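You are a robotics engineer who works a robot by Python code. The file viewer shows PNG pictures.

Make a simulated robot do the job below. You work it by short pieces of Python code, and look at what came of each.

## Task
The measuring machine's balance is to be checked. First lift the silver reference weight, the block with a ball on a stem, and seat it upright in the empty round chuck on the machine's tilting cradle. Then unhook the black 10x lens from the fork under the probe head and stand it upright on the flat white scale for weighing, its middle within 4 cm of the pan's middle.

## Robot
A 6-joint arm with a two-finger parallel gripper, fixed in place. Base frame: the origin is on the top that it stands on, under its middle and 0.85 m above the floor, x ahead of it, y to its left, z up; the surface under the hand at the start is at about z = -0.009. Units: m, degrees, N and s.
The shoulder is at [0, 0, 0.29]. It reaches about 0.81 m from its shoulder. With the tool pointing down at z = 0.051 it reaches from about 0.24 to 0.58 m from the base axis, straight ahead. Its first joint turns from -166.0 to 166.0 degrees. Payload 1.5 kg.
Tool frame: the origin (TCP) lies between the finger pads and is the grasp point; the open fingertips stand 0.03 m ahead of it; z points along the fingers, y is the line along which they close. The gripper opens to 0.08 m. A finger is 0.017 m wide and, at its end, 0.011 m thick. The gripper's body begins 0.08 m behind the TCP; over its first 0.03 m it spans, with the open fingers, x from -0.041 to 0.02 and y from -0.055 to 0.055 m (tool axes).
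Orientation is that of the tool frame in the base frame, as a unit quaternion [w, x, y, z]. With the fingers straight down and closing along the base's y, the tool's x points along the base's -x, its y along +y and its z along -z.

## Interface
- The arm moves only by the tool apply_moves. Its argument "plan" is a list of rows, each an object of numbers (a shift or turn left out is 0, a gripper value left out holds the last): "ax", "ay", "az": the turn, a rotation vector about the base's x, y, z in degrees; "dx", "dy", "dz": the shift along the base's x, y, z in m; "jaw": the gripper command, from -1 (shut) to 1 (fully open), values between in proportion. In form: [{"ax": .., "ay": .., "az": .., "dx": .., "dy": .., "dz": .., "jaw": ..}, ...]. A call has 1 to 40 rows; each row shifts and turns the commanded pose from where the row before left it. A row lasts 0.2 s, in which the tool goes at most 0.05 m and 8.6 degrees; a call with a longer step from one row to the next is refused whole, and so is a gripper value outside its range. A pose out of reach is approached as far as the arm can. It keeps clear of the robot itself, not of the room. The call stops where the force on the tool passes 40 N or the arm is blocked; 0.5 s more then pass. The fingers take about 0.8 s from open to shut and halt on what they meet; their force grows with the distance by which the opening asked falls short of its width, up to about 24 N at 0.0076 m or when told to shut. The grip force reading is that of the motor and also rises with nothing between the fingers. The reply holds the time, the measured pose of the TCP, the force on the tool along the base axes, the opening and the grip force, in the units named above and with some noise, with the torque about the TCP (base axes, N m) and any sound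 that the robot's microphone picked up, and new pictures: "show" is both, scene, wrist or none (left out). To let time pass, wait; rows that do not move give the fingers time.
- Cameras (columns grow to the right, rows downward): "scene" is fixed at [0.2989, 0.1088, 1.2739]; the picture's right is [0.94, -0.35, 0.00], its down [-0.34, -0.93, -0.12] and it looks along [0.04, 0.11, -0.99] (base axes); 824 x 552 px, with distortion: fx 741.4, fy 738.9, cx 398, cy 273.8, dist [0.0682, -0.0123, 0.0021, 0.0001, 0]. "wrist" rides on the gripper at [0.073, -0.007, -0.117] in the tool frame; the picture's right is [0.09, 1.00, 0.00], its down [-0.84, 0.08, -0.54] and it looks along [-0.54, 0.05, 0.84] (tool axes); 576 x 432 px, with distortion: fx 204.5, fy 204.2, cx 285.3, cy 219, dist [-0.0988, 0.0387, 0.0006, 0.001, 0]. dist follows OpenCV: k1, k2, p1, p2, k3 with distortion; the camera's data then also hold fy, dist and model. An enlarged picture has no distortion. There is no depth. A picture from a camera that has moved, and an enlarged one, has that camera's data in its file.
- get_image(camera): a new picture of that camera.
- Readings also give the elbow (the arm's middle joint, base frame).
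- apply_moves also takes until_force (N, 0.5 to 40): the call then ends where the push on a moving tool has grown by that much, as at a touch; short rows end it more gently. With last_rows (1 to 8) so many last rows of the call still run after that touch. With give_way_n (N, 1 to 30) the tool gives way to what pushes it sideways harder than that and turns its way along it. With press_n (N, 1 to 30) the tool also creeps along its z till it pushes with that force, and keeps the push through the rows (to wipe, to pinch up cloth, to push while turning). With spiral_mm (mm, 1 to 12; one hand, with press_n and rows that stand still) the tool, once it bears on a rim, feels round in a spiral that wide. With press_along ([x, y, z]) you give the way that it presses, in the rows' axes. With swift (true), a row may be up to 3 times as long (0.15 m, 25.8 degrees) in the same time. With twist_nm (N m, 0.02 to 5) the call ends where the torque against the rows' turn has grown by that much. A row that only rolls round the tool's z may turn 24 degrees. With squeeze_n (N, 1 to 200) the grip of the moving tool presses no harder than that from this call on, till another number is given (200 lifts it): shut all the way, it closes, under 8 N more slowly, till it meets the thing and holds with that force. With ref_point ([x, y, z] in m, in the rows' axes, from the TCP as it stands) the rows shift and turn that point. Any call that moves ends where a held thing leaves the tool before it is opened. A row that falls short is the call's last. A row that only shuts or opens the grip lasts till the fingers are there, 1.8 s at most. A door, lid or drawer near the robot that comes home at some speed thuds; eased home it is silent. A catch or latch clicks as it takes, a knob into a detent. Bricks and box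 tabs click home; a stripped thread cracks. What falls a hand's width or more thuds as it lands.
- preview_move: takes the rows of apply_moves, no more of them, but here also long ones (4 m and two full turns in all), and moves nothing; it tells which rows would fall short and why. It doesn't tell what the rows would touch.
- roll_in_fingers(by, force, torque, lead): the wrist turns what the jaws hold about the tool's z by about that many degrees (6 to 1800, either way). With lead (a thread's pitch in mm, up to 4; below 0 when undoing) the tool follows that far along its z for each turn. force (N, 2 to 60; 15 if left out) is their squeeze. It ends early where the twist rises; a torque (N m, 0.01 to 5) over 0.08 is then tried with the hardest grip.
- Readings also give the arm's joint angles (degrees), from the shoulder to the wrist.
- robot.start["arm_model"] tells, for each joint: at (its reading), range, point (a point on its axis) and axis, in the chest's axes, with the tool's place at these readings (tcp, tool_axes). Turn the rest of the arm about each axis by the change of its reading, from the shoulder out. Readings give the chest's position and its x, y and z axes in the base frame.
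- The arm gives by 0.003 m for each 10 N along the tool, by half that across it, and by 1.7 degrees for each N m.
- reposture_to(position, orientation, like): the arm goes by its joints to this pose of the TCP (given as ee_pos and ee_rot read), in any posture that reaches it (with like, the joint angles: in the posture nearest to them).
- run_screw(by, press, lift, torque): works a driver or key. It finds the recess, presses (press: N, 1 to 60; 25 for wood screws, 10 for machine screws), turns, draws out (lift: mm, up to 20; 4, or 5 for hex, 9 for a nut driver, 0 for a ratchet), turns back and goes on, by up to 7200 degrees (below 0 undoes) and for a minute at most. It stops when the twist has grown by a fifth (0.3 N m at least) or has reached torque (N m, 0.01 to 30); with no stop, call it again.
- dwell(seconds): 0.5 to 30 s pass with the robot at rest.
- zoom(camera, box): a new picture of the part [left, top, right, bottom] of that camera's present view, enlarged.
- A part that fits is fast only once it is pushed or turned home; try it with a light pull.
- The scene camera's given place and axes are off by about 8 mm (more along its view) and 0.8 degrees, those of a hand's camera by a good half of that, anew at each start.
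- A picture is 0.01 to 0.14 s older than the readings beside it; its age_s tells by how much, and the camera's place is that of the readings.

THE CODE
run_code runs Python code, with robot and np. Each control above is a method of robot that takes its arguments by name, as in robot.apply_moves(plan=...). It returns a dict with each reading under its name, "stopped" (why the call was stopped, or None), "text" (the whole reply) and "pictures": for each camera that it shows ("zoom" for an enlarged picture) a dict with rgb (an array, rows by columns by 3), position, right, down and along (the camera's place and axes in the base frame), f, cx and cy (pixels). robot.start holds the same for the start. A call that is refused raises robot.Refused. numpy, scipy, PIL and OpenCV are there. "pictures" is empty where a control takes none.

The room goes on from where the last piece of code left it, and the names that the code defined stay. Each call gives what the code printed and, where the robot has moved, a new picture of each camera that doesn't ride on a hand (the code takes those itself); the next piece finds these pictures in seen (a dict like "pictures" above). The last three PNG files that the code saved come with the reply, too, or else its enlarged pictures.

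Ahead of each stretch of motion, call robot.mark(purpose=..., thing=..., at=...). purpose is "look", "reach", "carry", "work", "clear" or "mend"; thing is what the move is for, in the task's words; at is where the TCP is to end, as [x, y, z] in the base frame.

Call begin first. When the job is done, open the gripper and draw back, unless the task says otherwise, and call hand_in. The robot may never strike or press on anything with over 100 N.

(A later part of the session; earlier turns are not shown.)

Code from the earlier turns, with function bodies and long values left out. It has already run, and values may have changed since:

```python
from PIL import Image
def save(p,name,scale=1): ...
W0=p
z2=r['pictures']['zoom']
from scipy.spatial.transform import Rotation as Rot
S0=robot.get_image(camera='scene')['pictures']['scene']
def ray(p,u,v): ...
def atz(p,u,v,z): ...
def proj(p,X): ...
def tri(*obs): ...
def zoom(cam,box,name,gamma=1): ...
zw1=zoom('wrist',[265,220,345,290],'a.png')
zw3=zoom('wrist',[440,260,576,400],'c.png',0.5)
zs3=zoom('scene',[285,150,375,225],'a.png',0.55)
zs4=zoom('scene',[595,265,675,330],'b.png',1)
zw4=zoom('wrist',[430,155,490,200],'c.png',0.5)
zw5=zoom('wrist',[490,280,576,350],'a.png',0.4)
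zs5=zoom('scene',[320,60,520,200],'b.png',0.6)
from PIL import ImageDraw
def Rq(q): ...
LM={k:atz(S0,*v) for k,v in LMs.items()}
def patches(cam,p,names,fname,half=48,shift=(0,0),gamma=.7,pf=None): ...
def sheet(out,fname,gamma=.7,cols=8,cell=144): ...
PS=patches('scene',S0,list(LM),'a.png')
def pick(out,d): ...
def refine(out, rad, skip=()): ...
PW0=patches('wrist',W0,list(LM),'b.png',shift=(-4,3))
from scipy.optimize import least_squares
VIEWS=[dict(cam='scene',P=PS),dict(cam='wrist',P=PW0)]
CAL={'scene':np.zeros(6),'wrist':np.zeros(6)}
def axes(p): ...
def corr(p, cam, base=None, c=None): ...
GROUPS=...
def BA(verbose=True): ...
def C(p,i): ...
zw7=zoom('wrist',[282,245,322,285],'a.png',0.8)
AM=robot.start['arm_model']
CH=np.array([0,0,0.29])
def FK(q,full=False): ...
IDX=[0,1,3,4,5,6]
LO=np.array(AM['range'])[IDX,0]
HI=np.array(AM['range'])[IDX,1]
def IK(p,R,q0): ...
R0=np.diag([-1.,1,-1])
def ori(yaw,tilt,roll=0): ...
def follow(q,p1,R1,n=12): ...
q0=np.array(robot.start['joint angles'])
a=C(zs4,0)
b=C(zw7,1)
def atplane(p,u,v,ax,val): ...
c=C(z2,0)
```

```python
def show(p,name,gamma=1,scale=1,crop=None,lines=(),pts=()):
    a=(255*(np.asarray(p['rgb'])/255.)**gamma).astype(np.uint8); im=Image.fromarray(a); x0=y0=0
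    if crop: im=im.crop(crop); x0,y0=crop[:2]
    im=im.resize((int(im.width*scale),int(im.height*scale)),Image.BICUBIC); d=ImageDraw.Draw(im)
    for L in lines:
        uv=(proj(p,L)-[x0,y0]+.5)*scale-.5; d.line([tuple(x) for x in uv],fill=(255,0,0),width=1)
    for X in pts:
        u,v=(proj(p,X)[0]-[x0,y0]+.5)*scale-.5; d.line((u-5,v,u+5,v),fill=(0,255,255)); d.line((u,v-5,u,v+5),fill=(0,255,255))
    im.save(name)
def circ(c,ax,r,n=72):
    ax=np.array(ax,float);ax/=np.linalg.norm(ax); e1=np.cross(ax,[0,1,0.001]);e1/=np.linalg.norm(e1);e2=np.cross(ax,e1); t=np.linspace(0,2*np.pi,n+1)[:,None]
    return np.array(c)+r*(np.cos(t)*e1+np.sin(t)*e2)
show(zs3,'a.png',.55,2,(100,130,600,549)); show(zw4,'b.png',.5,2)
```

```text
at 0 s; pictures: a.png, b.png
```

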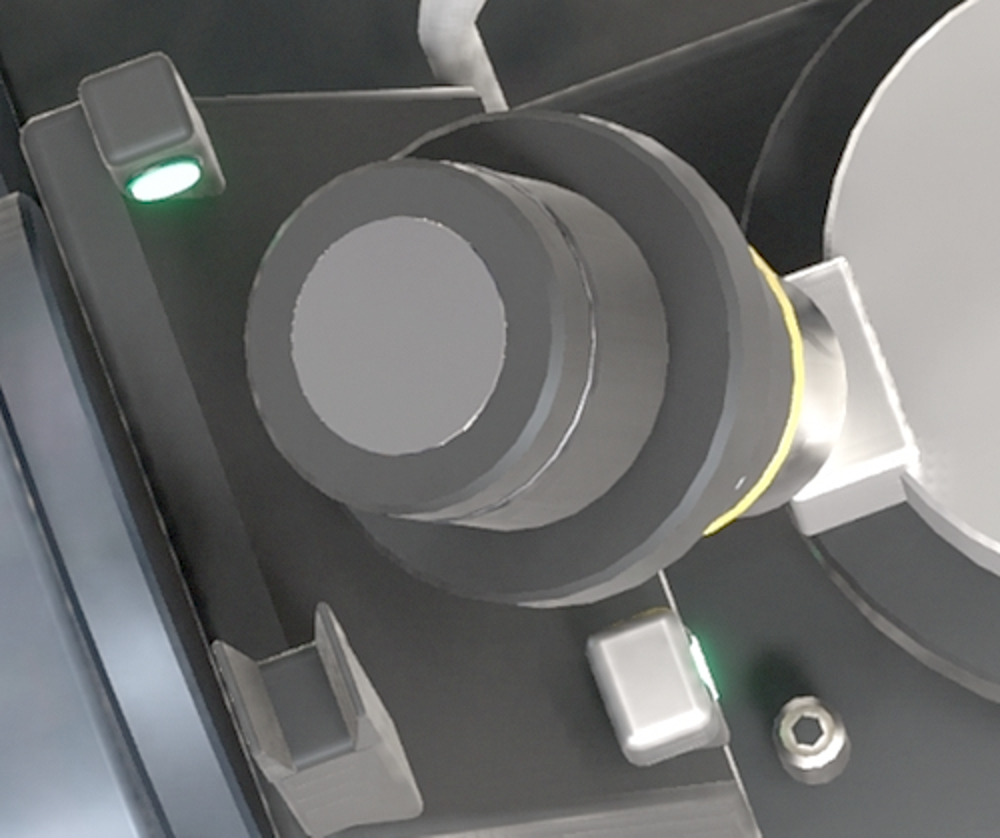

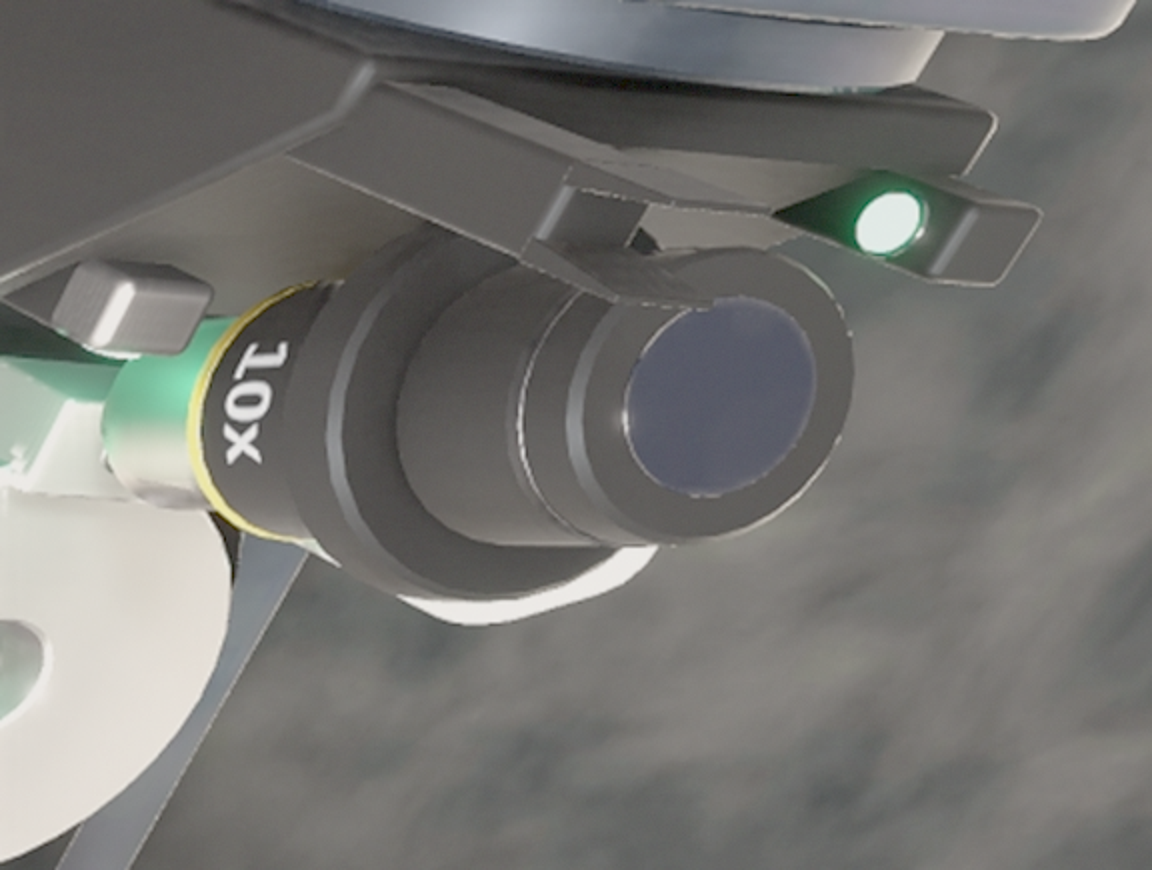

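```python
a=C(zs3,0); b=C(zw4,1)
fa=lambda L:[(a,(u+.5)/2-.5+100,(v+.5)/2-.5+130) for u,v in L]; fb=lambda L:[(b,(u+.5)/2-.5,(v+.5)/2-.5) for u,v in L]
RINGS={'glass':fa([(292,335),(507,330),(400,216),(398,454),(470,427),(325,248)])+fb([(626,420),(815,378),(700,496),(745,297),(785,455)]),
'groove':fa([(597,330),(570,235),(570,435),(480,512)])+fb([(520,425),(545,330),(550,510)]),
'neckbase':fa([(666,340),(630,235),(620,468),(510,528)])+fb([(397,420),(430,325),(430,505),(480,540)]),
'ringtop':fa([(746,350),(700,205),(700,505),(590,595),(600,122)])+fb([(326,430),(370,300),(360,540)]),
'yellow':fa([(803,380),(755,248),(770,478),(708,535)])+fb([(187,430),(225,328),(215,510),(290,287)]),
'nose':fa([(846,385),(820,313),(820,465)])+fb([(102,430),(125,368),(125,487)])}
def fitrings(RINGS,x0):
    ks=list(RINGS)
    rays={k:[ray(*o) for o in RINGS[k]] for k in ks}
    def res(x):
        ax=np.array([x[3],x[4],1]);ax/=np.linalg.norm(ax); r=[x[5]*10]
        for i,k in enumerate(ks):
            c=x[:3]-ax*x[5+2*i]
            for o,d in rays[k]:
                P=o+d*((c-o)@ax)/(d@ax); r.append(np.linalg.norm(P-c)-x[6+2*i])
        return np.array(r)*1000
    s=least_squares(res,x0,x_scale=.01); x=s.x; ax=np.array([x[3],x[4],1]);ax/=np.linalg.norm(ax)
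    print('top',x[:3],'axis',ax,'tilt',np.degrees(np.arccos(ax[2])),'rms mm',np.sqrt((s.fun**2).mean()))
    for i,k in enumerate(ks): print(k,x[5+2*i:7+2*i],x[:3]-ax*x[5+2*i])
    return x,ax
xl,axl=fitrings(RINGS,[.281,.386,.179,-.4,0,0,.012,.01,.018,.03,.018,.03,.025,.06,.02,.08,.014])
for n,u,v in [('ledtop f+x',(165,52),(995,286)),('ledtop f-x',(80,80),(1043,208)),('U in top far',(322,603),(715,305)),('U out far',(215,643),(778,212)),('U near +x',(360,750),(522,258)),('wall far corner',(22,125),(997,118)),('silver',(665,610),(185,352))]:
    print(n,tri(fa([u])[0],fb([v])[0]))
for uv in [(513,255),(680,425),(629,262),(721,260),(636,262),(523,259),(558,362)]: P=atz(a,*uv,.0903); print(uv,P,np.linalg.norm((P-LM['hole'])[:2]))
b=C(zw7,1)
for uv in [(240,238),(325,243),(274,270),(297,270),(268,354),(316,354),(286,266),(290,328)]: print(uv,atplane(b,*uv,0,0.703))
```

```text
top [0.2807 0.386  0.1791] axis [-0.3792 -0.0017  0.9253] tilt 22.286994303239716 rms mm 0.22910228113391115
glass [-0.      0.0124] [0.2807 0.386  0.1791]
groove [0.0077 0.0188] [0.2836 0.3861 0.172 ]
neckbase [0.0261 0.0183] [0.2906 0.3861 0.155 ]
ringtop [0.0281 0.0263] [0.2913 0.3861 0.1531]
yellow [0.061  0.0181] [0.3038 0.3861 0.1227]
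nose [0.0826 0.013 ] [0.312  0.3862 0.1027]
ledtop f+x (array([0.2676, 0.4267, 0.1651]), [0.0001, 0.0001])
ledtop f-x (array([0.2579, 0.4274, 0.164 ]), [0.0001, 0.0001])
U in top far (array([0.2645, 0.3574, 0.2004]), [0.0001, 0.0001])
U out far (array([0.253 , 0.357 , 0.2014]), [0.0001, 0.0001])
U near +x (array([0.2635, 0.3443, 0.187 ]), [0.0011, 0.0011])
wall far corner (array([0.2502, 0.4288, 0.1501]), [0.0001, 0.0001])
silver (array([0.2962, 0.3609, 0.126 ]), [0.0001, 0.0001])
(513, 255) [0.3268 0.4009 0.0903] 0.03633443943176098
(680, 425) [0.3486 0.3515 0.0903] 0.037292430608745035
(629, 262) [0.3506 0.3904 0.0903] 0.010299677663619257
(721, 260) [0.3701 0.3836 0.0903] 0.010326784350656782
(636, 262) [0.3521 0.3898 0.0903] 0.00873094365311643
(523, 259) [0.3286 0.3993 0.0903] 0.034062018196685376
(558, 362) [0.3279 0.3745 0.0903] 0.03473129235331951
(240, 238) [0.703  0.0498 0.0828]
(325, 243) [0.703  0.0788 0.0826]
(274, 270) [0.703  0.0604 0.0963]
(297, 270) [0.703  0.0682 0.0956]
(268, 354) [0.703  0.0561 0.1321]
(316, 354) [0.703  0.0716 0.1309]
(286, 266) [0.703  0.0646 0.0941]
(290, 328) [0.703  0.064  0.1208]
at 0 s; pictures: none, as the robot has not moved
```

```python
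zf1=zoom('wrist',[170,165,266,237],'a.png',0.7); zf2=zoom('wrist',[295,170,391,242],'b.png',0.7)
def quatR(r): return Rq(r['ee_rot'])
CMD=dict(p=np.array(robot.start['ee_pos']),R=quatR(robot.start))
def rows_from(path,jaws=None,cmd=None):
    cmd=cmd or CMD; p,R=cmd['p'],cmd['R']; rows=[]
    for i,(P,Q) in enumerate(path):
        d=P-p; a=np.degrees(Rot.from_matrix(Q@R.T).as_rotvec())
        row=dict(dx=float(d[0]),dy=float(d[1]),dz=float(d[2]),ax=float(a[0]),ay=float(a[1]),az=float(a[2]))
        if jaws is not None and jaws[i] is not None: row['jaw']=float(jaws[i])
        rows.append(row); p,R=P,Q
    return rows
def timed(fn,v=0.035,w=6.5,ramp=3):
    ss=np.linspace(0,1,241); P=[fn(s) for s in ss]
    c=np.concatenate([[0],np.cumsum([max(np.linalg.norm(b[0]-a[0])/v,np.degrees(Rot.from_matrix(b[1]@a[1].T).magnitude())/w,1e-9) for a,b in zip(P,P[1:])])])
    n=1
    while True:
        sp=np.array([min(1,(i+1)/(ramp+1),(n-i)/(ramp+1)) for i in range(n)])
        if sp.sum()>=c[-1]: break
        n+=1
    return [fn(s) for s in np.interp(np.cumsum(sp)/sp.sum()*c[-1],c,ss)]
TH=65
Rg=ori(5,TH); Pg=np.array([0.703,0.064,0.110]); Ppre=Pg-0.09*Rg[:,2]
qg,e=IK(Pg,Rg,[-5,65,0,60,0,-20,0]); print(qg,e)
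qp,e=IK(Ppre,Rg,qg); print(qp,e)
for s in np.linspace(0,1,11):
    q=q0+(qp-q0)*s; P,Q=FK(q); print(round(s,1),P,Q[:,2],q.round(0))
for yaw in (85,95):
    q2,e=follow(qg,[0.36,0.387,0.155],ori(yaw,TH)); print(q2.round(0),e,FK(q2,True)[2][5])
path=timed(lambda s:FK(q0+(qp-q0)*s)); print(len(path))
print(robot.preview_move(plan=rows_from(path))['text'])
```

```text
[ -5.2838  65.798    0.      70.2257   6.882  -24.3195   5.5841] 8.403639256494823e-10
[ -5.3383  48.9939   0.      98.8853  10.3857 -38.1461   9.4668] 4.528331667206429e-12
0.0 [ 0.2387 -0.0395  0.4912] [-0.      0.0002 -1.    ] [  9.  -8.   0.  78. -56. 143. -65.]
0.1 [ 0.2895 -0.0625  0.4566] [ 0.0258 -0.1024 -0.9944] [  8.  -2.   0.  80. -49. 125. -58.]
0.2 [ 0.3459 -0.0739  0.4191] [ 0.0988 -0.1659 -0.9812] [  6.   4.   0.  82. -43. 106. -50.]
0.3 [ 0.4036 -0.0732  0.3792] [ 0.2024 -0.1868 -0.9613] [  5.   9.   0.  84. -36.  88. -43.]
0.4 [ 0.4586 -0.0618  0.3384] [ 0.3211 -0.1698 -0.9317] [  4.  15.   0.  86. -29.  70. -35.]
0.5 [ 0.5079 -0.0428  0.2985] [ 0.4426 -0.1257 -0.8878] [  2.  21.   0.  88. -23.  52. -28.]
0.6 [ 0.5494 -0.0196  0.261 ] [ 0.5589 -0.0687 -0.8264] [  1.  26.   0.  90. -16.  34. -20.]
0.7 [0.5819 0.0042 0.2271] [ 0.6654 -0.0121 -0.7464] [ -1.  32.   0.  92.  -9.  16. -13.]
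0.8 [0.6049 0.0257 0.197 ] [ 0.7593  0.0336 -0.6498] [-2. 38.  0. 95. -3. -2. -5.]
0.9 [0.6182 0.0433 0.1707] [ 0.839   0.0636 -0.5404] [ -4.  43.   0.  97.   4. -20.   2.]
1.0 [0.6217 0.0569 0.148 ] [ 0.9029  0.079  -0.4226] [ -5.  49.   0.  99.  10. -38.   9.]
[-28.  44.   0. 108. -56. -62.  46.] 0.0 [0.3422 0.1839 0.2501]
[-26.  48.   0.  99. -68. -68.  55.] 0.0 [0.3778 0.1839 0.2501]
21
every row is in reach
at 0 s; pictures: scene, a.png, b.png
```

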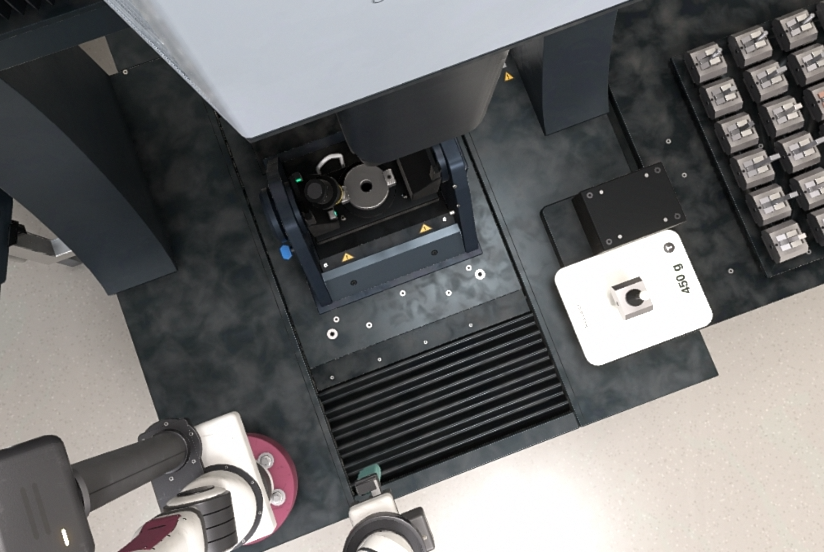

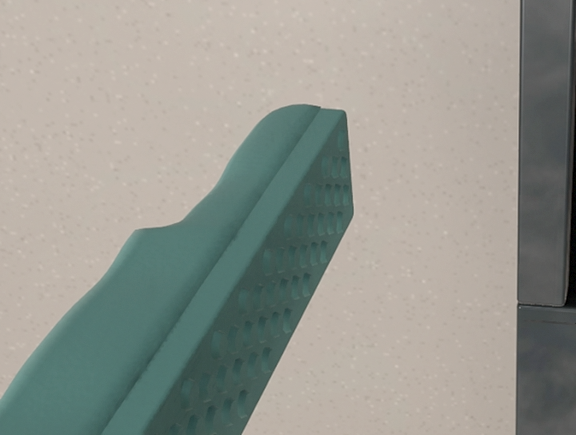

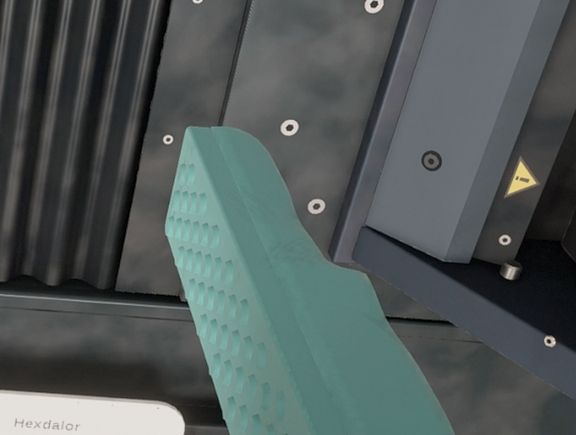

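```python
def go(path,jaws=None,**kw):
    r=robot.apply_moves(plan=rows_from(path,jaws),**kw)
    if r['stopped']: CMD.update(p=np.array(r['ee_pos']),R=quatR(r))
    else: CMD.update(p=np.array(path[-1][0]),R=path[-1][1])
    print(r['text']); print('cmd',path[-1][0],'rot err',np.degrees(Rot.from_matrix(quatR(r)@path[-1][1].T).as_rotvec()))
    return r
robot.mark(purpose='reach',thing='silver reference weight',at=[float(x) for x in Pg])
path=timed(lambda s:FK(q0+(qp-q0)*s*0.5))
r1=go(path,list(np.linspace(1,0,len(path)+1)[1:]))
W1=robot.get_image(camera='wrist')['pictures']['wrist']; show(W1,'a.png',.7,2)
pf=lambda p,X:proj(corr(p,'wrist'),X)
PW1=patches('wrist',W1,list(LM),'b.png',pf=pf)
```

```text
t: 3.1
ee_pos: [0.5093, -0.0448, 0.2971]
ee_rot: [0.213, -0.146, 0.961, -0.094]
ft_force: [0.7, -0.4, -0.4]
wrist_torque: [0.04, 0.01, 0.0]
opening: 0.04
grasp_force: 0.0
joint angles: [2.3, 21.1, 0.0, 87.6, -22.1, 52.5, -28.8]
elbow: [0.1331, -0.0048, 0.5593]
joints allow a turn about the tool's z of: [200.0, -140.0]
chest position: [-0.0006, -0.0003, 0.2903]
chest axes: [[1.0, 0.0, 0.0], [0.0, 1.0, 0.0], [0.0, 0.0, 1.0]]
cmd [ 0.5079 -0.0428  0.2985] rot err [0.3029 0.3879 0.3186]
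at 3 s; pictures: scene, a.png, b.png
```

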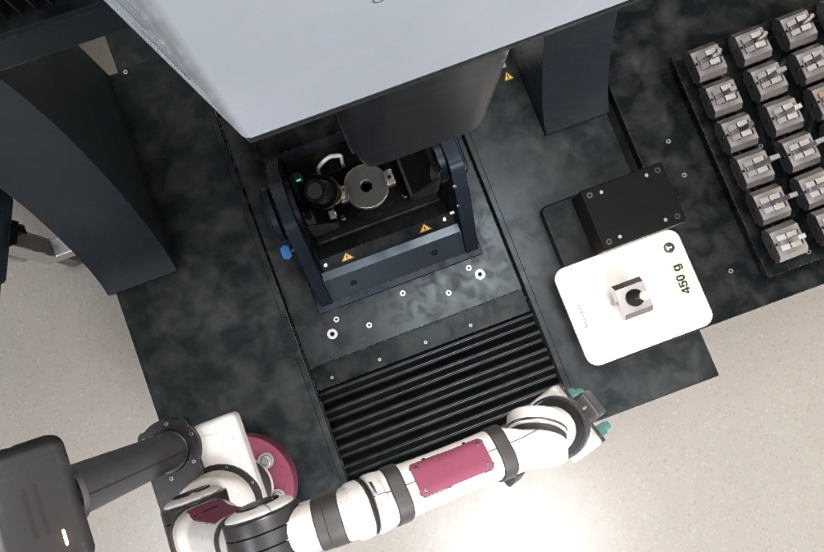

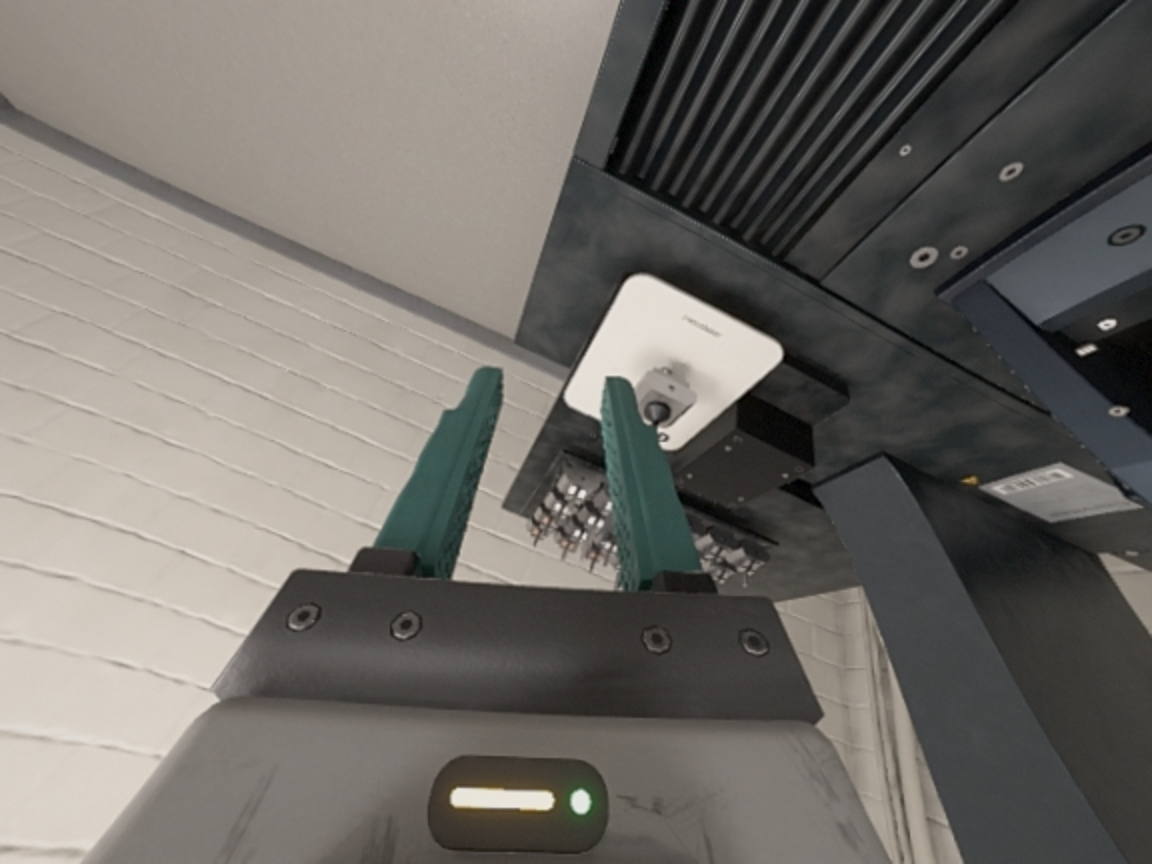

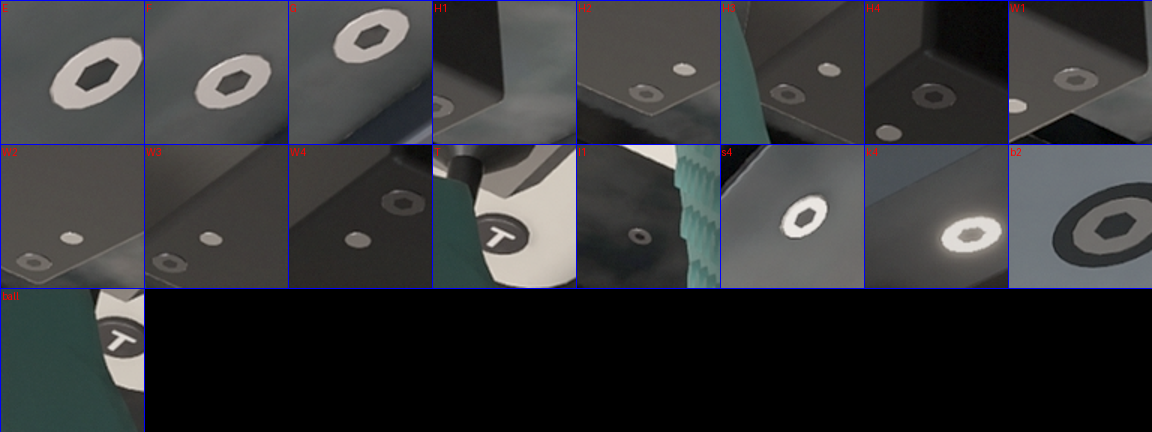

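```python
pick(PW1,dict(E=(96,73),F=(233,81),H2=(646,93),H3=(787,94),H4=(934,96),W2=(71,238),W3=(211,239),W4=(358,240),T=(500,236),I1=(640,236),s4=(804,216),k4=(971,234),b2=(1117,224),W1=(1014,106)))
PW1['H1']=dict(PW1['W1']); pick(PW1,dict(H1=(1076,79)))
VIEWS.append(dict(cam='wrist',P=PW1,p=W1)); BA()
zf3=zoom('wrist',[232,165,328,237],'a.png',0.7)
zw8=zoom('wrist',[300,165,380,225],'b.png',0.8)
def tool_of(p,r):
    R=quatR(r); return R.T@(p['position']-np.array(r['ee_pos'])),R.T@axes(p)
print(tool_of(W0,robot.start)); print(tool_of(W1,r1))
print(FK(r1['joint angles'])[0])
```

```text
A [ 0.2168  0.1857 -0.0132] [0.0036 0.0048 0.0057]
B [ 0.232   0.207  -0.0132] [0.0035 0.0048 0.0055]
C [ 0.2814  0.1775 -0.0132] [0.0034 0.0046 0.0055]
D [ 0.3553  0.2087 -0.0132] [0.0032 0.0046 0.0055]
E [ 0.43    0.1812 -0.0132] [0.0031 0.0044 0.0055]
F [ 0.4786  0.2094 -0.0133] [0.003  0.0044 0.0055]
H1 [0.6939 0.2442 0.0779] [0.0028 0.0042 0.005 ]
H2 [0.8124 0.2439 0.0779] [0.003  0.0042 0.005 ]
H3 [0.8122 0.1619 0.0779] [0.003  0.0042 0.005 ]
H4 [0.6938 0.1623 0.0779] [0.0028 0.0042 0.005 ]
W1 [0.7136 0.2426 0.0778] [0.0028 0.0042 0.005 ]
W2 [0.7926 0.2424 0.0777] [0.0029 0.0042 0.005 ]
W3 [0.7924 0.1636 0.0778] [0.0029 0.0042 0.005 ]
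W4 [0.7135 0.1638 0.0778] [0.0028 0.0042 0.005 ]
T [0.7968 0.1197 0.0351] [0.003  0.0043 0.0052]
I1 [0.8851 0.0465 0.0148] [0.0033 0.0044 0.0053]
s1 [ 0.1903  0.1161 -0.0194] [0.0038 0.0048 0.0056]
s2 [ 0.2773  0.1159 -0.0194] [0.0036 0.0046 0.0056]
s3 [ 0.3621  0.1156 -0.0194] [0.0033 0.0045 0.0056]
s4 [ 0.446   0.1154 -0.0194] [0.0032 0.0044 0.0056]
cs [0.3969 0.3836 0.1021] [0.0028 0.0045 0.0053]
k1 [0.3039 0.3536 0.0709] [0.0031 0.0046 0.0054]
k2 [0.4121 0.3532 0.0708] [0.0029 0.0045 0.0053]
k3 [0.2493 0.2943 0.0388] [0.0033 0.0047 0.0053]
k4 [0.4635 0.2972 0.0389] [0.0029 0.0044 0.0053]
led [0.2613 0.4129 0.1636] [0.003  0.0047 0.0051]
hole [0.3572 0.3836 0.0984] [0.0029 0.0046 0.0053]
b1 [0.2825 0.2526 0.0187] [0.0033 0.0047 0.0054]
b2 [0.429  0.2522 0.0187] [0.003  0.0044 0.0054]
ball [0.6913 0.0644 0.14  ] [0.0029 0.0042 0.0048]
scene [-0.3699  0.4821  0.4688] [-0.0005 -0.0017  0.0056]
wrist [-0.1271 -0.2416  0.2207] [ 0.0091 -0.0066  0.0003] sd [0.172  0.1854 0.2389] [0.0043 0.0039 0.0034]
rms 0.37408533644123104 []
(array([ 0.0721, -0.008 , -0.1172]), array([[ 0.0904, -0.8371, -0.5396],
       [ 0.9959,  0.0745,  0.0513],
       [-0.0027, -0.542 ,  0.8404]]))
(array([ 0.0732, -0.0048, -0.1174]), array([[ 0.0909, -0.8359, -0.5413],
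       [ 0.9959,  0.0776,  0.0475],
       [ 0.0023, -0.5434,  0.8395]]))
[ 0.5096 -0.0433  0.2976]
at 3 s; pictures: a.png, b.png
```

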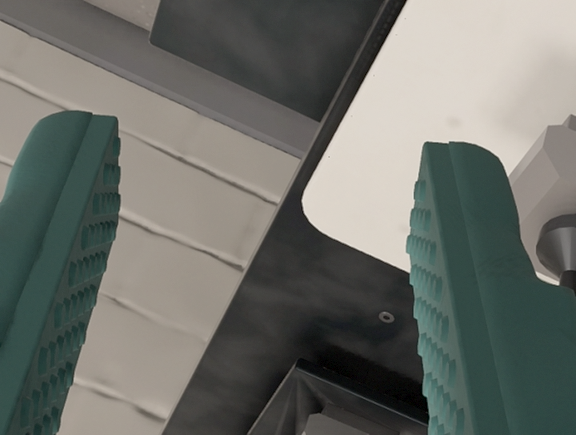

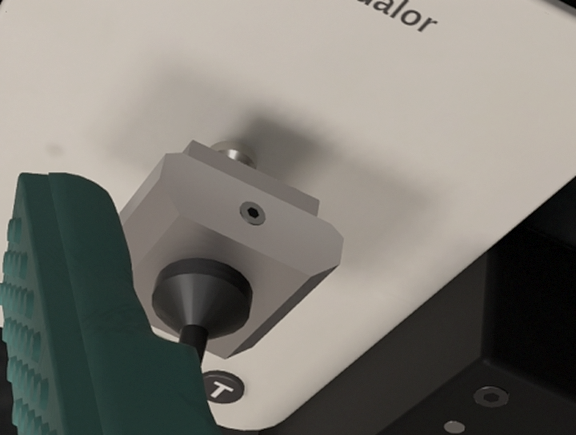

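```python
Rt0=np.array(AM['tool_axes']).T; U_,_,V_=np.linalg.svd(Rt0); Rt0=U_@V_
MA=Rt0.T@axes(W0); Mp=np.array([0.073,-0.007,-0.117]); print(MA, Rt0.T@(W0['position']-np.array(AM['tcp'])-CH))
def tcp_of(p):
    R=axes(p)@MA.T; return p['position']-R@Mp,R
print(tcp_of(W0)[0],tcp_of(W1)[0],np.degrees(Rot.from_matrix(tcp_of(W1)[1]@CMD['R'].T).as_rotvec()))
FING=[(zf1,345,111,1,-1,.08),(zf2,188,127,1,1,.08),(zf1,353,211,-1,-1,.08),(zf2,165,228,-1,1,.08),(zf3,117,117,1,-1,.04),(zf3,425,142,1,1,.04)]
def BA(verbose=True,pvs=(.0007,.0003)):
    obs=[]
    for i,V in enumerate(VIEWS):
        for k,o in V['P'].items():
            if 'uv' in o:
                z=o['z']; d=np.array([(o['uv'][0]-z['cx'])/z['f'],(o['uv'][1]-z['cy'])/z['f'],1]); obs.append((i,k,d/np.linalg.norm(d),o.get('w',1)))
    names=[k for k in LM if sum(o[1]==k for o in obs)>=2]; obs=[o for o in obs if o[1] in names]
    nv=len(VIEWS)
    x0=np.concatenate([CAL['scene'],CAL['wrist'],np.zeros(6*nv)]+[LM[k] for k in names]+[[.0085,.0005,.03]])
    As=[axes(V['p']) for V in VIEWS]
    vi=np.array([o[0] for o in obs]); ki=np.array([names.index(o[1]) for o in obs]); D=np.array([o[2] for o in obs]); w=np.array([o[3] for o in obs])
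    sig=np.array([0.00015 if VIEWS[i]['cam']=='scene' else 0.0004 for i in vi])
    FD=np.array([[(u-z['cx'])/z['f'],(v-z['cy'])/z['f'],1] for z,u,v,*_ in FING]); FD/=np.linalg.norm(FD,axis=1)[:,None]; FF=np.array([f[3:] for f in FING])
    def res(x):
        cal={'scene':x[:6],'wrist':x[6:12]}; pv=x[12:12+6*nv].reshape(-1,6); X=x[12+6*nv:-3].reshape(-1,3)
        Rs=[];Os=[]
        for i,V in enumerate(VIEWS):
            c=cal[V['cam']]+pv[i]; Rs.append(As[i]@Rot.from_rotvec(c[:3]).as_matrix()); Os.append(V['p']['position']+As[i]@c[3:])
        Rs=np.array(Rs);Os=np.array(Os)
        v=np.einsum('nij,ni->nj',Rs[vi],X[ki]-Os[vi]); L=np.linalg.norm(v,axis=1); v/=L[:,None]
        r=[((v-D)*(w/np.sqrt(sig**2+(0.00015/L)**2))[:,None]).ravel(), x[:3]/0.012,x[3:6]/[.007,.007,.012],x[6:9]/0.007,x[9:12]/0.004,(pv/([pvs[0]]*3+[pvs[1]]*3)).ravel()]
        for g in GROUPS:
            zz=np.array([X[names.index(k),2] for k in g if k in names])
            if len(zz)>1: r.append((zz-zz.mean())/0.0003)
        Fp=np.stack([FF[:,0]*x[-3],FF[:,1]*(FF[:,2]/2+x[-2]),0*FF[:,0]+x[-1]],1)
        v=(Fp-Mp-MA@x[9:12])@(MA@Rot.from_rotvec(x[6:9]).as_matrix()); v/=np.linalg.norm(v,axis=1)[:,None]
        r.append((x[-3:]-[.0085,.0005,.03])/[.002,.001,.001]); r.append(((v-FD)/0.002).ravel())
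        return np.concatenate(r)
    s=least_squares(res,x0,loss='soft_l1',f_scale=2,x_scale=0.001)
    x=s.x; CAL['scene']=x[:6]; CAL['wrist']=x[6:12]
    for i,V in enumerate(VIEWS): V['c']=CAL[V['cam']]+x[12+6*i:18+6*i]
    sd=np.sqrt(np.diag(np.linalg.inv(s.jac.T@s.jac)))
    for j,k in enumerate(names):
        LM[k]=x[12+6*nv+3*j:][:3]
        if verbose is True or k in verbose: print(k,LM[k],sd[12+6*nv+3*j:][:3])
    e=np.linalg.norm(s.fun[:3*len(obs)].reshape(-1,3),axis=1)
    print('scene',np.degrees(x[:3]),x[3:6]); print('wrist',np.degrees(x[6:9]),x[9:12],'sd',np.degrees(sd[6:9]),sd[9:12]); print('rms',np.sqrt((e**2).mean()),[(o[0],o[1],round(float(a),1)) for o,a in zip(obs,e) if a>3]); print('finger',x[-3:],np.abs(s.fun[-3*len(FING):]).max())
    print('view noise',np.abs(x[12:12+6*nv].reshape(-1,6)).max(0))
BA(['ball','T','hole','I1','s1','H1'])
```

```text
[[ 0.0908 -0.8374 -0.539 ]
 [ 0.9959  0.0761  0.0496]
 [-0.0005 -0.5413  0.8409]] [ 0.0728 -0.0068 -0.1173]
[ 0.2389 -0.0392  0.4917] [ 0.5087 -0.0429  0.2973] [0.2105 0.1923 0.306 ]
H1 [0.6901 0.2426 0.0907] [0.0017 0.0009 0.0017]
T [0.7921 0.1197 0.0487] [0.0019 0.0009 0.0017]
I1 [0.8794 0.0477 0.029 ] [0.0022 0.001  0.0018]
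s1 [ 0.1926  0.1139 -0.0051] [0.0015 0.0011 0.0021]
hole [0.3568 0.3791 0.1114] [0.0014 0.001  0.0021]
ball [0.6883 0.0649 0.1524] [0.0018 0.0007 0.0018]
scene [-0.5173  0.4466  0.2692] [ 0.0016 -0.0036  0.0059]
wrist [-0.1146 -0.1515  0.0218] [ 0.008   0.0016 -0.0044] sd [0.117  0.1041 0.1346] [0.0004 0.0007 0.0017]
rms 0.4689503703013352 []
finger [0.0079 0.0007 0.0301] 0.7610976534704328
view noise [0.0005 0.0001 0.0007 0.0001 0.     0.    ]
at 3 s; pictures: none, as the robot has not moved
```

```python
Pg=LM['ball']-[0,0,0.0205]; Ppre=Pg-0.08*Rg[:,2]
qa,_=IK(CMD['p'],CMD['R'],r1['joint angles']); qp,e=IK(Ppre,Rg,qp); print(qp,e)
path=timed(lambda s:FK(qa+(qp-qa)*s))
t=robot.preview_move(plan=rows_from(path))['text']; print(t)
if 'every row' in t:
    robot.mark(purpose='reach',thing='silver reference weight',at=[float(x) for x in Pg])
    r2=go(path)
    W2=robot.get_image(camera='wrist')['pictures']['wrist']; show(W2,'a.png',.7,2); print(tcp_of(W2)[0])
    PW2=patches('wrist',W2,list(LM),'b.png',pf=pf,half=72)
    zw9=zoom('wrist',[200,100,360,230],'c.png',0.8)
```

```text
[ -5.6431  45.7188   0.     100.8961  10.5326 -36.6682   8.7223] 5.702977378542745e-10
every row is in reach
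t: 5.8
ee_pos: [0.6145, 0.0578, 0.1644]
ee_rot: [0.535, -0.04, 0.843, 0.027]
ft_force: [0.0, -0.2, -0.4]
wrist_torque: [0.02, -0.06, 0.01]
opening: 0.04
grasp_force: 0.0
joint angles: [-5.3, 45.8, 0.0, 101.0, 9.3, -36.7, 9.6]
elbow: [0.2344, 0.0176, 0.4757]
joints allow a turn about the tool's z of: [160.0, -180.0]
chest position: [-0.0006, -0.0003, 0.2903]
chest axes: [[1.0, 0.0, 0.0], [0.0, 1.0, 0.0], [0.0, 0.0, 1.0]]
cmd [0.616  0.0586 0.1657] rot err [0.1379 0.2044 0.5326]
[0.6153 0.0585 0.1654]
at 6 s; pictures: scene, a.png, b.png, c.png
```

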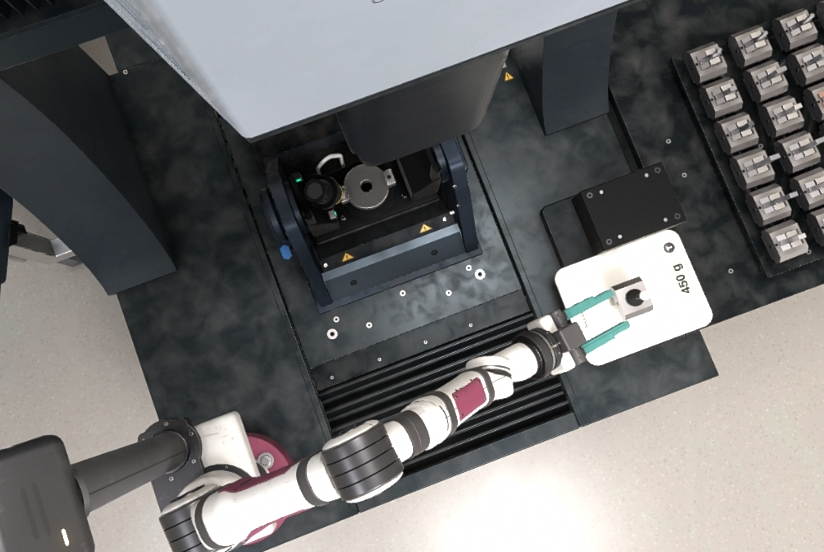

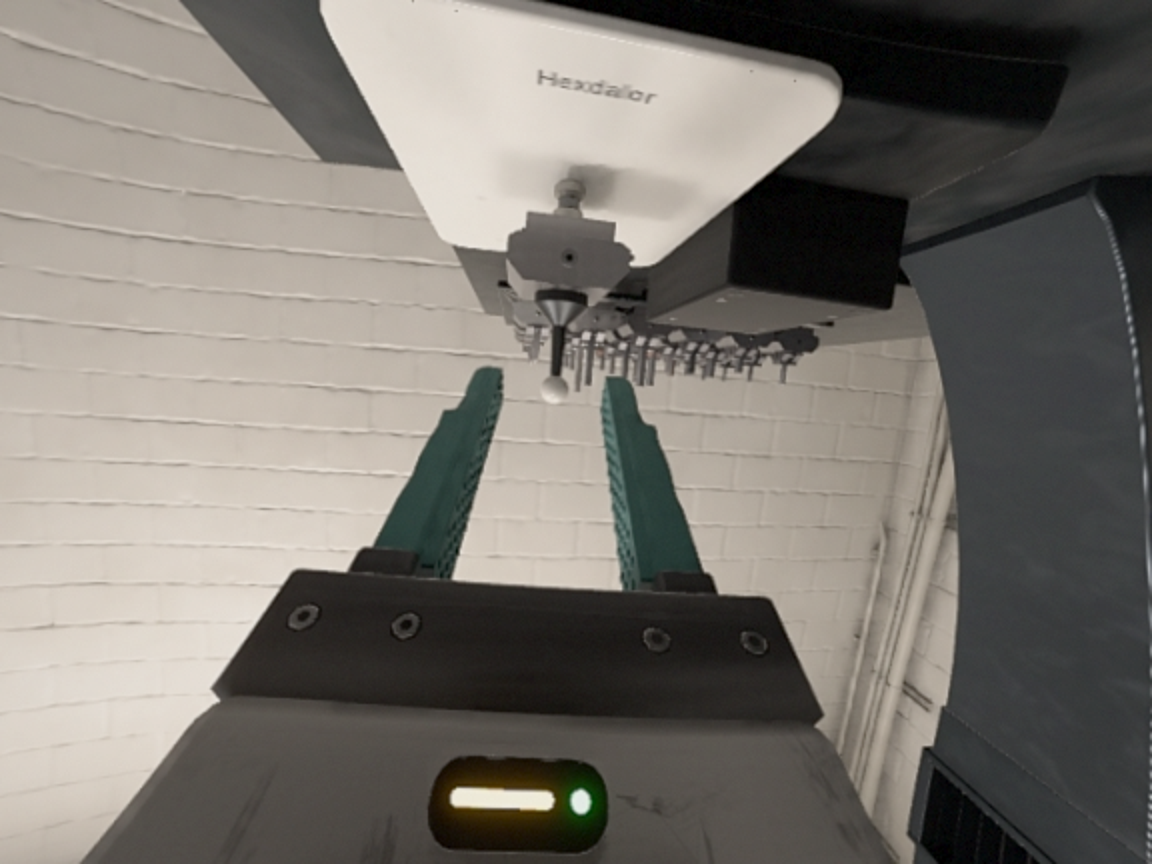

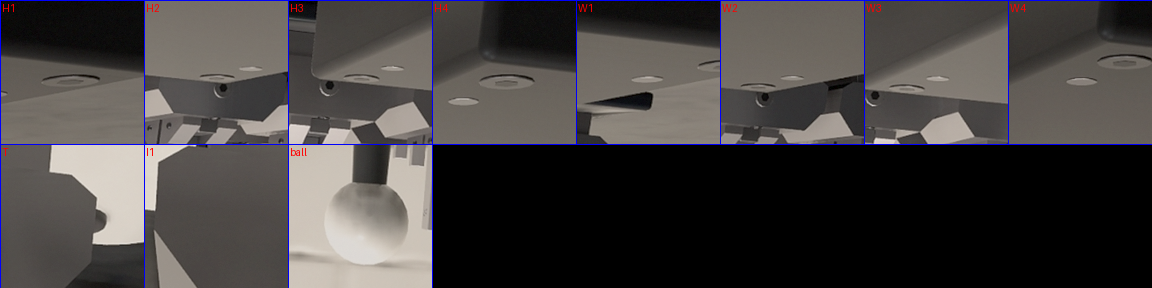

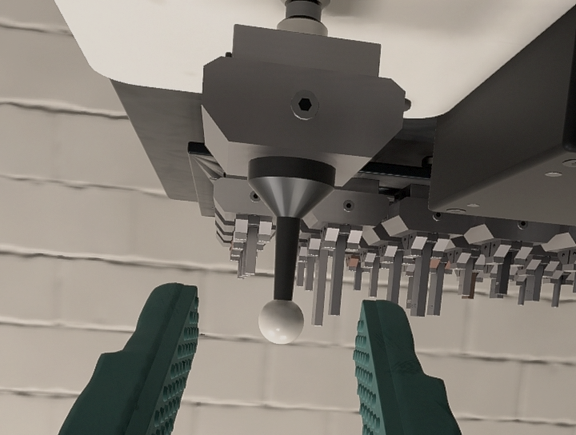

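```python
pick(PW2,dict(H1=(71,81),H2=(217,78),H3=(362,78),H4=(506,82),W1=(648,79),W2=(792,78),W3=(937,78),W4=(1082,82),ball=(366,222)))
VIEWS.append(dict(cam='wrist',P=PW2,p=W2))
LM['set']=LM['ball']+[-.024,0,-.06]
def addobs(i,k,z,u,v,w=1): VIEWS[i]['P'][k]=dict(z=z,uv=np.array([u,v],float),w=w)
addobs(0,'set',zs4,267,326);addobs(1,'set',zw7,288,157);addobs(2,'set',zw8,252.5,213);addobs(3,'set',zw9,304.5,104.5,.5)
BA(['ball','T','hole','I1','s1','H1','set'])
zw10=zoom('wrist',[240,80,330,148],'a.png',0.8); show(zw10,'a.png',1,2)
b=C(zw9,3); xb=LM['ball'][0]
for uv in [(277,216),(301,217),(273,300),(293,301),(258,321),(304,323),(249,176),(336,182)]: print(uv,atplane(b,*uv,0,xb))
```

```text
H1 [0.6893 0.2432 0.0926] [0.001  0.0006 0.0007]
T [0.7912 0.1205 0.0503] [0.0012 0.0006 0.0008]
I1 [0.8783 0.0485 0.0305] [0.0013 0.0006 0.001 ]
s1 [ 0.1919  0.1148 -0.0033] [0.0012 0.0007 0.0012]
hole [0.3561 0.3798 0.1136] [0.001  0.0007 0.0012]
ball [0.6876 0.0656 0.1535] [0.0009 0.0004 0.0006]
set [0.6637 0.0653 0.0927] [0.001  0.0004 0.0007]
scene [-0.4661  0.3742  0.2896] [ 0.0022 -0.0032  0.0044]
wrist [-0.1146 -0.0576  0.1144] [ 0.0076  0.002  -0.0057] sd [0.0981 0.067  0.084 ] [0.0003 0.0006 0.0009]
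rms 0.4928617930959915 []
finger [0.008  0.0009 0.0296] 0.9304906613272456
view noise [0.0002 0.0002 0.001  0.0002 0.0003 0.0001]
(277, 216) [0.6876 0.0619 0.1203]
(301, 217) [0.6876 0.0696 0.1199]
(273, 300) [0.6876 0.0626 0.1469]
(293, 301) [0.6876 0.0691 0.1467]
(258, 321) [0.6876 0.0582 0.1541]
(304, 323) [0.6876 0.0733 0.1536]
(249, 176) [0.6876 0.0521 0.109 ]
(336, 182) [0.6876 0.08   0.1079]
at 6 s; pictures: a.png
```

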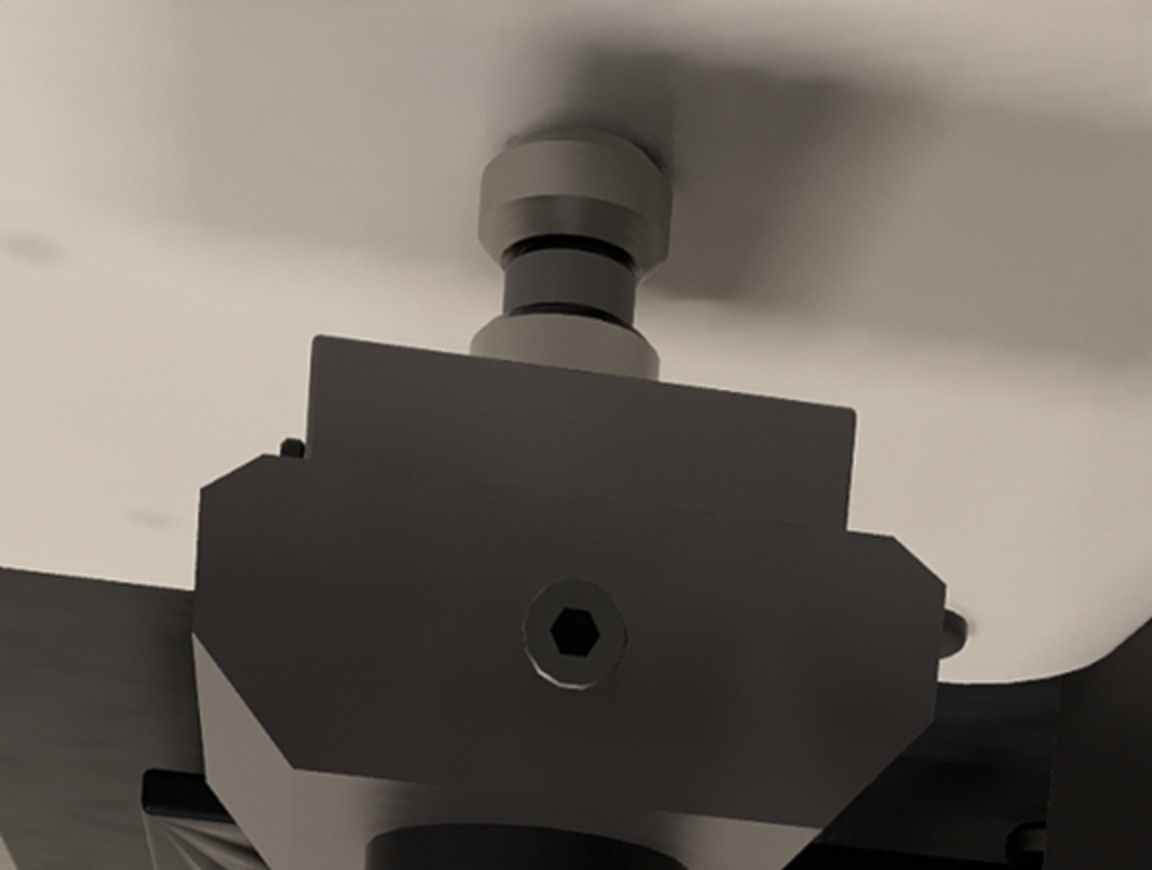

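```python
def toolcam(z):
    q=dict(z); c=CAL['wrist']; B=MA@Rot.from_rotvec(c[:3]).as_matrix(); q['position']=Mp+MA@c[3:]; q['right'],q['down'],q['along']=B.T; return q
t=toolcam(zf1)
for uv in [(345,111),(250,273),(155,435),(353,211),(243,435)]: print('pad',atplane(t,*uv,1,-.0409))
for uv in [(275,110),(215,185),(185,222),(135,230),(60,335),(0,400)]: print('back',atplane(t,*uv,0,.006))
b=C(zw10,3); h=lambda u,v:((u+.5)/2-.5,(v+.5)/2-.5)
for uv in [(479,205),(671,228),(471,350),(659,372)]: print('peg',atplane(b,*h(*uv),0,xb))
print('peg front bottom',atplane(b,*h(580,124),0,xb-.0065), atplane(b,*h(575,140),0,xb-.008))
for uv in [(314,335),(857,410)]: print('plate',atplane(b,*h(*uv),0,xb-.021))
for uv in [(263,454),(893,537),(201,489),(946,585),(193,632),(934,720),(294,768),(820,828)]: print('block',atplane(b,*h(*uv),0,xb-.0235))
a=C(zs3,0)
for uv in [(513,255),(629,262),(721,260),(636,262),(523,259),(558,362)]: P=atz(a,*uv,LM['hole'][2]); print(uv,P,np.linalg.norm((P-LM['hole'])[:2]))
zs8=zoom('scene',[520,270,660,380],'a.png',0.8)
```

```text
pad [ 0.0079 -0.0409  0.0296]
pad [ 0.0068 -0.0409 -0.0129]
pad [ 0.0062 -0.0409 -0.0403]
pad [-0.0078 -0.0409  0.0299]
pad [-0.009  -0.0409 -0.0211]
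back [ 0.006  -0.0514  0.0323]
back [ 0.006  -0.0518  0.0084]
back [ 0.006  -0.052  -0.0014]
back [ 0.006  -0.0567 -0.0041]
back [ 0.006  -0.0556 -0.0258]
back [ 0.006  -0.0562 -0.0367]
peg [0.6876 0.0574 0.0531]
peg [0.6876 0.0735 0.0526]
peg [0.6876 0.0576 0.0643]
peg [0.6876 0.0735 0.0639]
peg front bottom [0.6811 0.0646 0.0488] [0.6796 0.0642 0.0508]
plate [0.6666 0.0447 0.0731]
plate [0.6666 0.0863 0.073 ]
block [0.6641 0.0415 0.0828]
block [0.6641 0.0895 0.0827]
block [0.6641 0.0371 0.0858]
block [0.6641 0.094  0.0856]
block [0.6641 0.0371 0.0959]
block [0.6641 0.094  0.0956]
block [0.6641 0.0452 0.1047]
block [0.6641 0.0858 0.1046]
(513, 255) [0.3237 0.3935 0.1136] 0.035199904283969755
(629, 262) [0.3468 0.3832 0.1136] 0.00994543967476274
(721, 260) [0.3657 0.3766 0.1136] 0.010062594985419318
(636, 262) [0.3482 0.3826 0.1136] 0.00842373089768614
(523, 259) [0.3254 0.3919 0.1136] 0.03299560111297172
(558, 362) [0.3247 0.3678 0.1136] 0.033650972891252434
at 6 s; pictures: a.png
```

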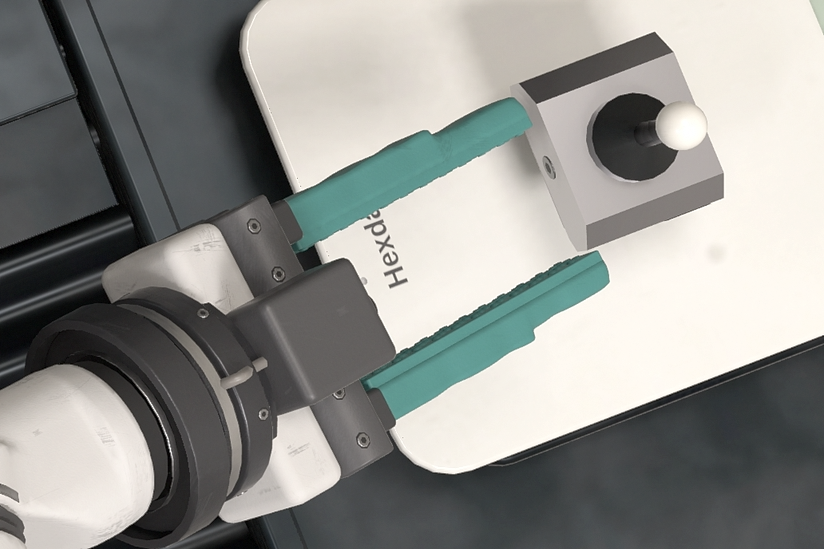

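```python
def line(P1,R1=None,**kw):
    p0,Ra=CMD['p'].copy(),CMD['R'].copy(); R1=Ra if R1 is None else R1; rv=Rot.from_matrix(R1@Ra.T).as_rotvec()
    return timed(lambda s:(p0+(np.array(P1)-p0)*s,Rot.from_rotvec(rv*s).as_matrix()@Ra),**kw)
Pg=np.array([0.6876,0.0656,0.1335])-0.003*Rg[:,2]
robot.mark(purpose='reach',thing='silver reference weight',at=[float(x) for x in Pg])
path=line(Pg,Rg,v=0.016,ramp=2); n=len(path)
r3=go(path+[path[-1]]*4,list(np.linspace(0,-.4,n+1)[1:])+[-.55,-.7,-1,-1])
W3=robot.get_image(camera='wrist')['pictures']['wrist']; print(tcp_of(W3)[0])
zw11=zoom('wrist',[160,60,400,260],'a.png',0.8); show(zw11,'a.png',.8,2)
zw12=zoom('wrist',[235,60,335,150],'b.png',0.8); show(zw12,'b.png',.8,2)
zs9=zoom('scene',[570,240,720,350],'c.png',0.8)
```

```text
t: 9.1
ee_pos: [0.6852, 0.0639, 0.1339]
ee_rot: [0.537, -0.041, 0.842, 0.024]
ft_force: [-0.2, -0.1, -0.5]
mean force: [-0.19, -0.04, 0.22]
wrist_torque: [-0.01, -0.01, -0.01]
opening: 0.0074
grasp_force: 23.9
joint angles: [-5.4, 59.5, 0.0, 78.3, 7.1, -26.5, 6.2]
elbow: [0.2732, 0.0264, 0.4142]
joints allow a turn about the tool's z of: [160.0, -180.0]
chest position: [-0.0006, -0.0003, 0.2903]
chest axes: [[1.0, 0.0, 0.0], [0.0, 1.0, 0.0], [0.0, 0.0, 1.0]]
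cmd [0.6849 0.0654 0.1348] rot err [-0.2023 -0.0656  0.4433]
[0.6841 0.064  0.1337]
at 9 s; pictures: scene, a.png, b.png, c.png
```

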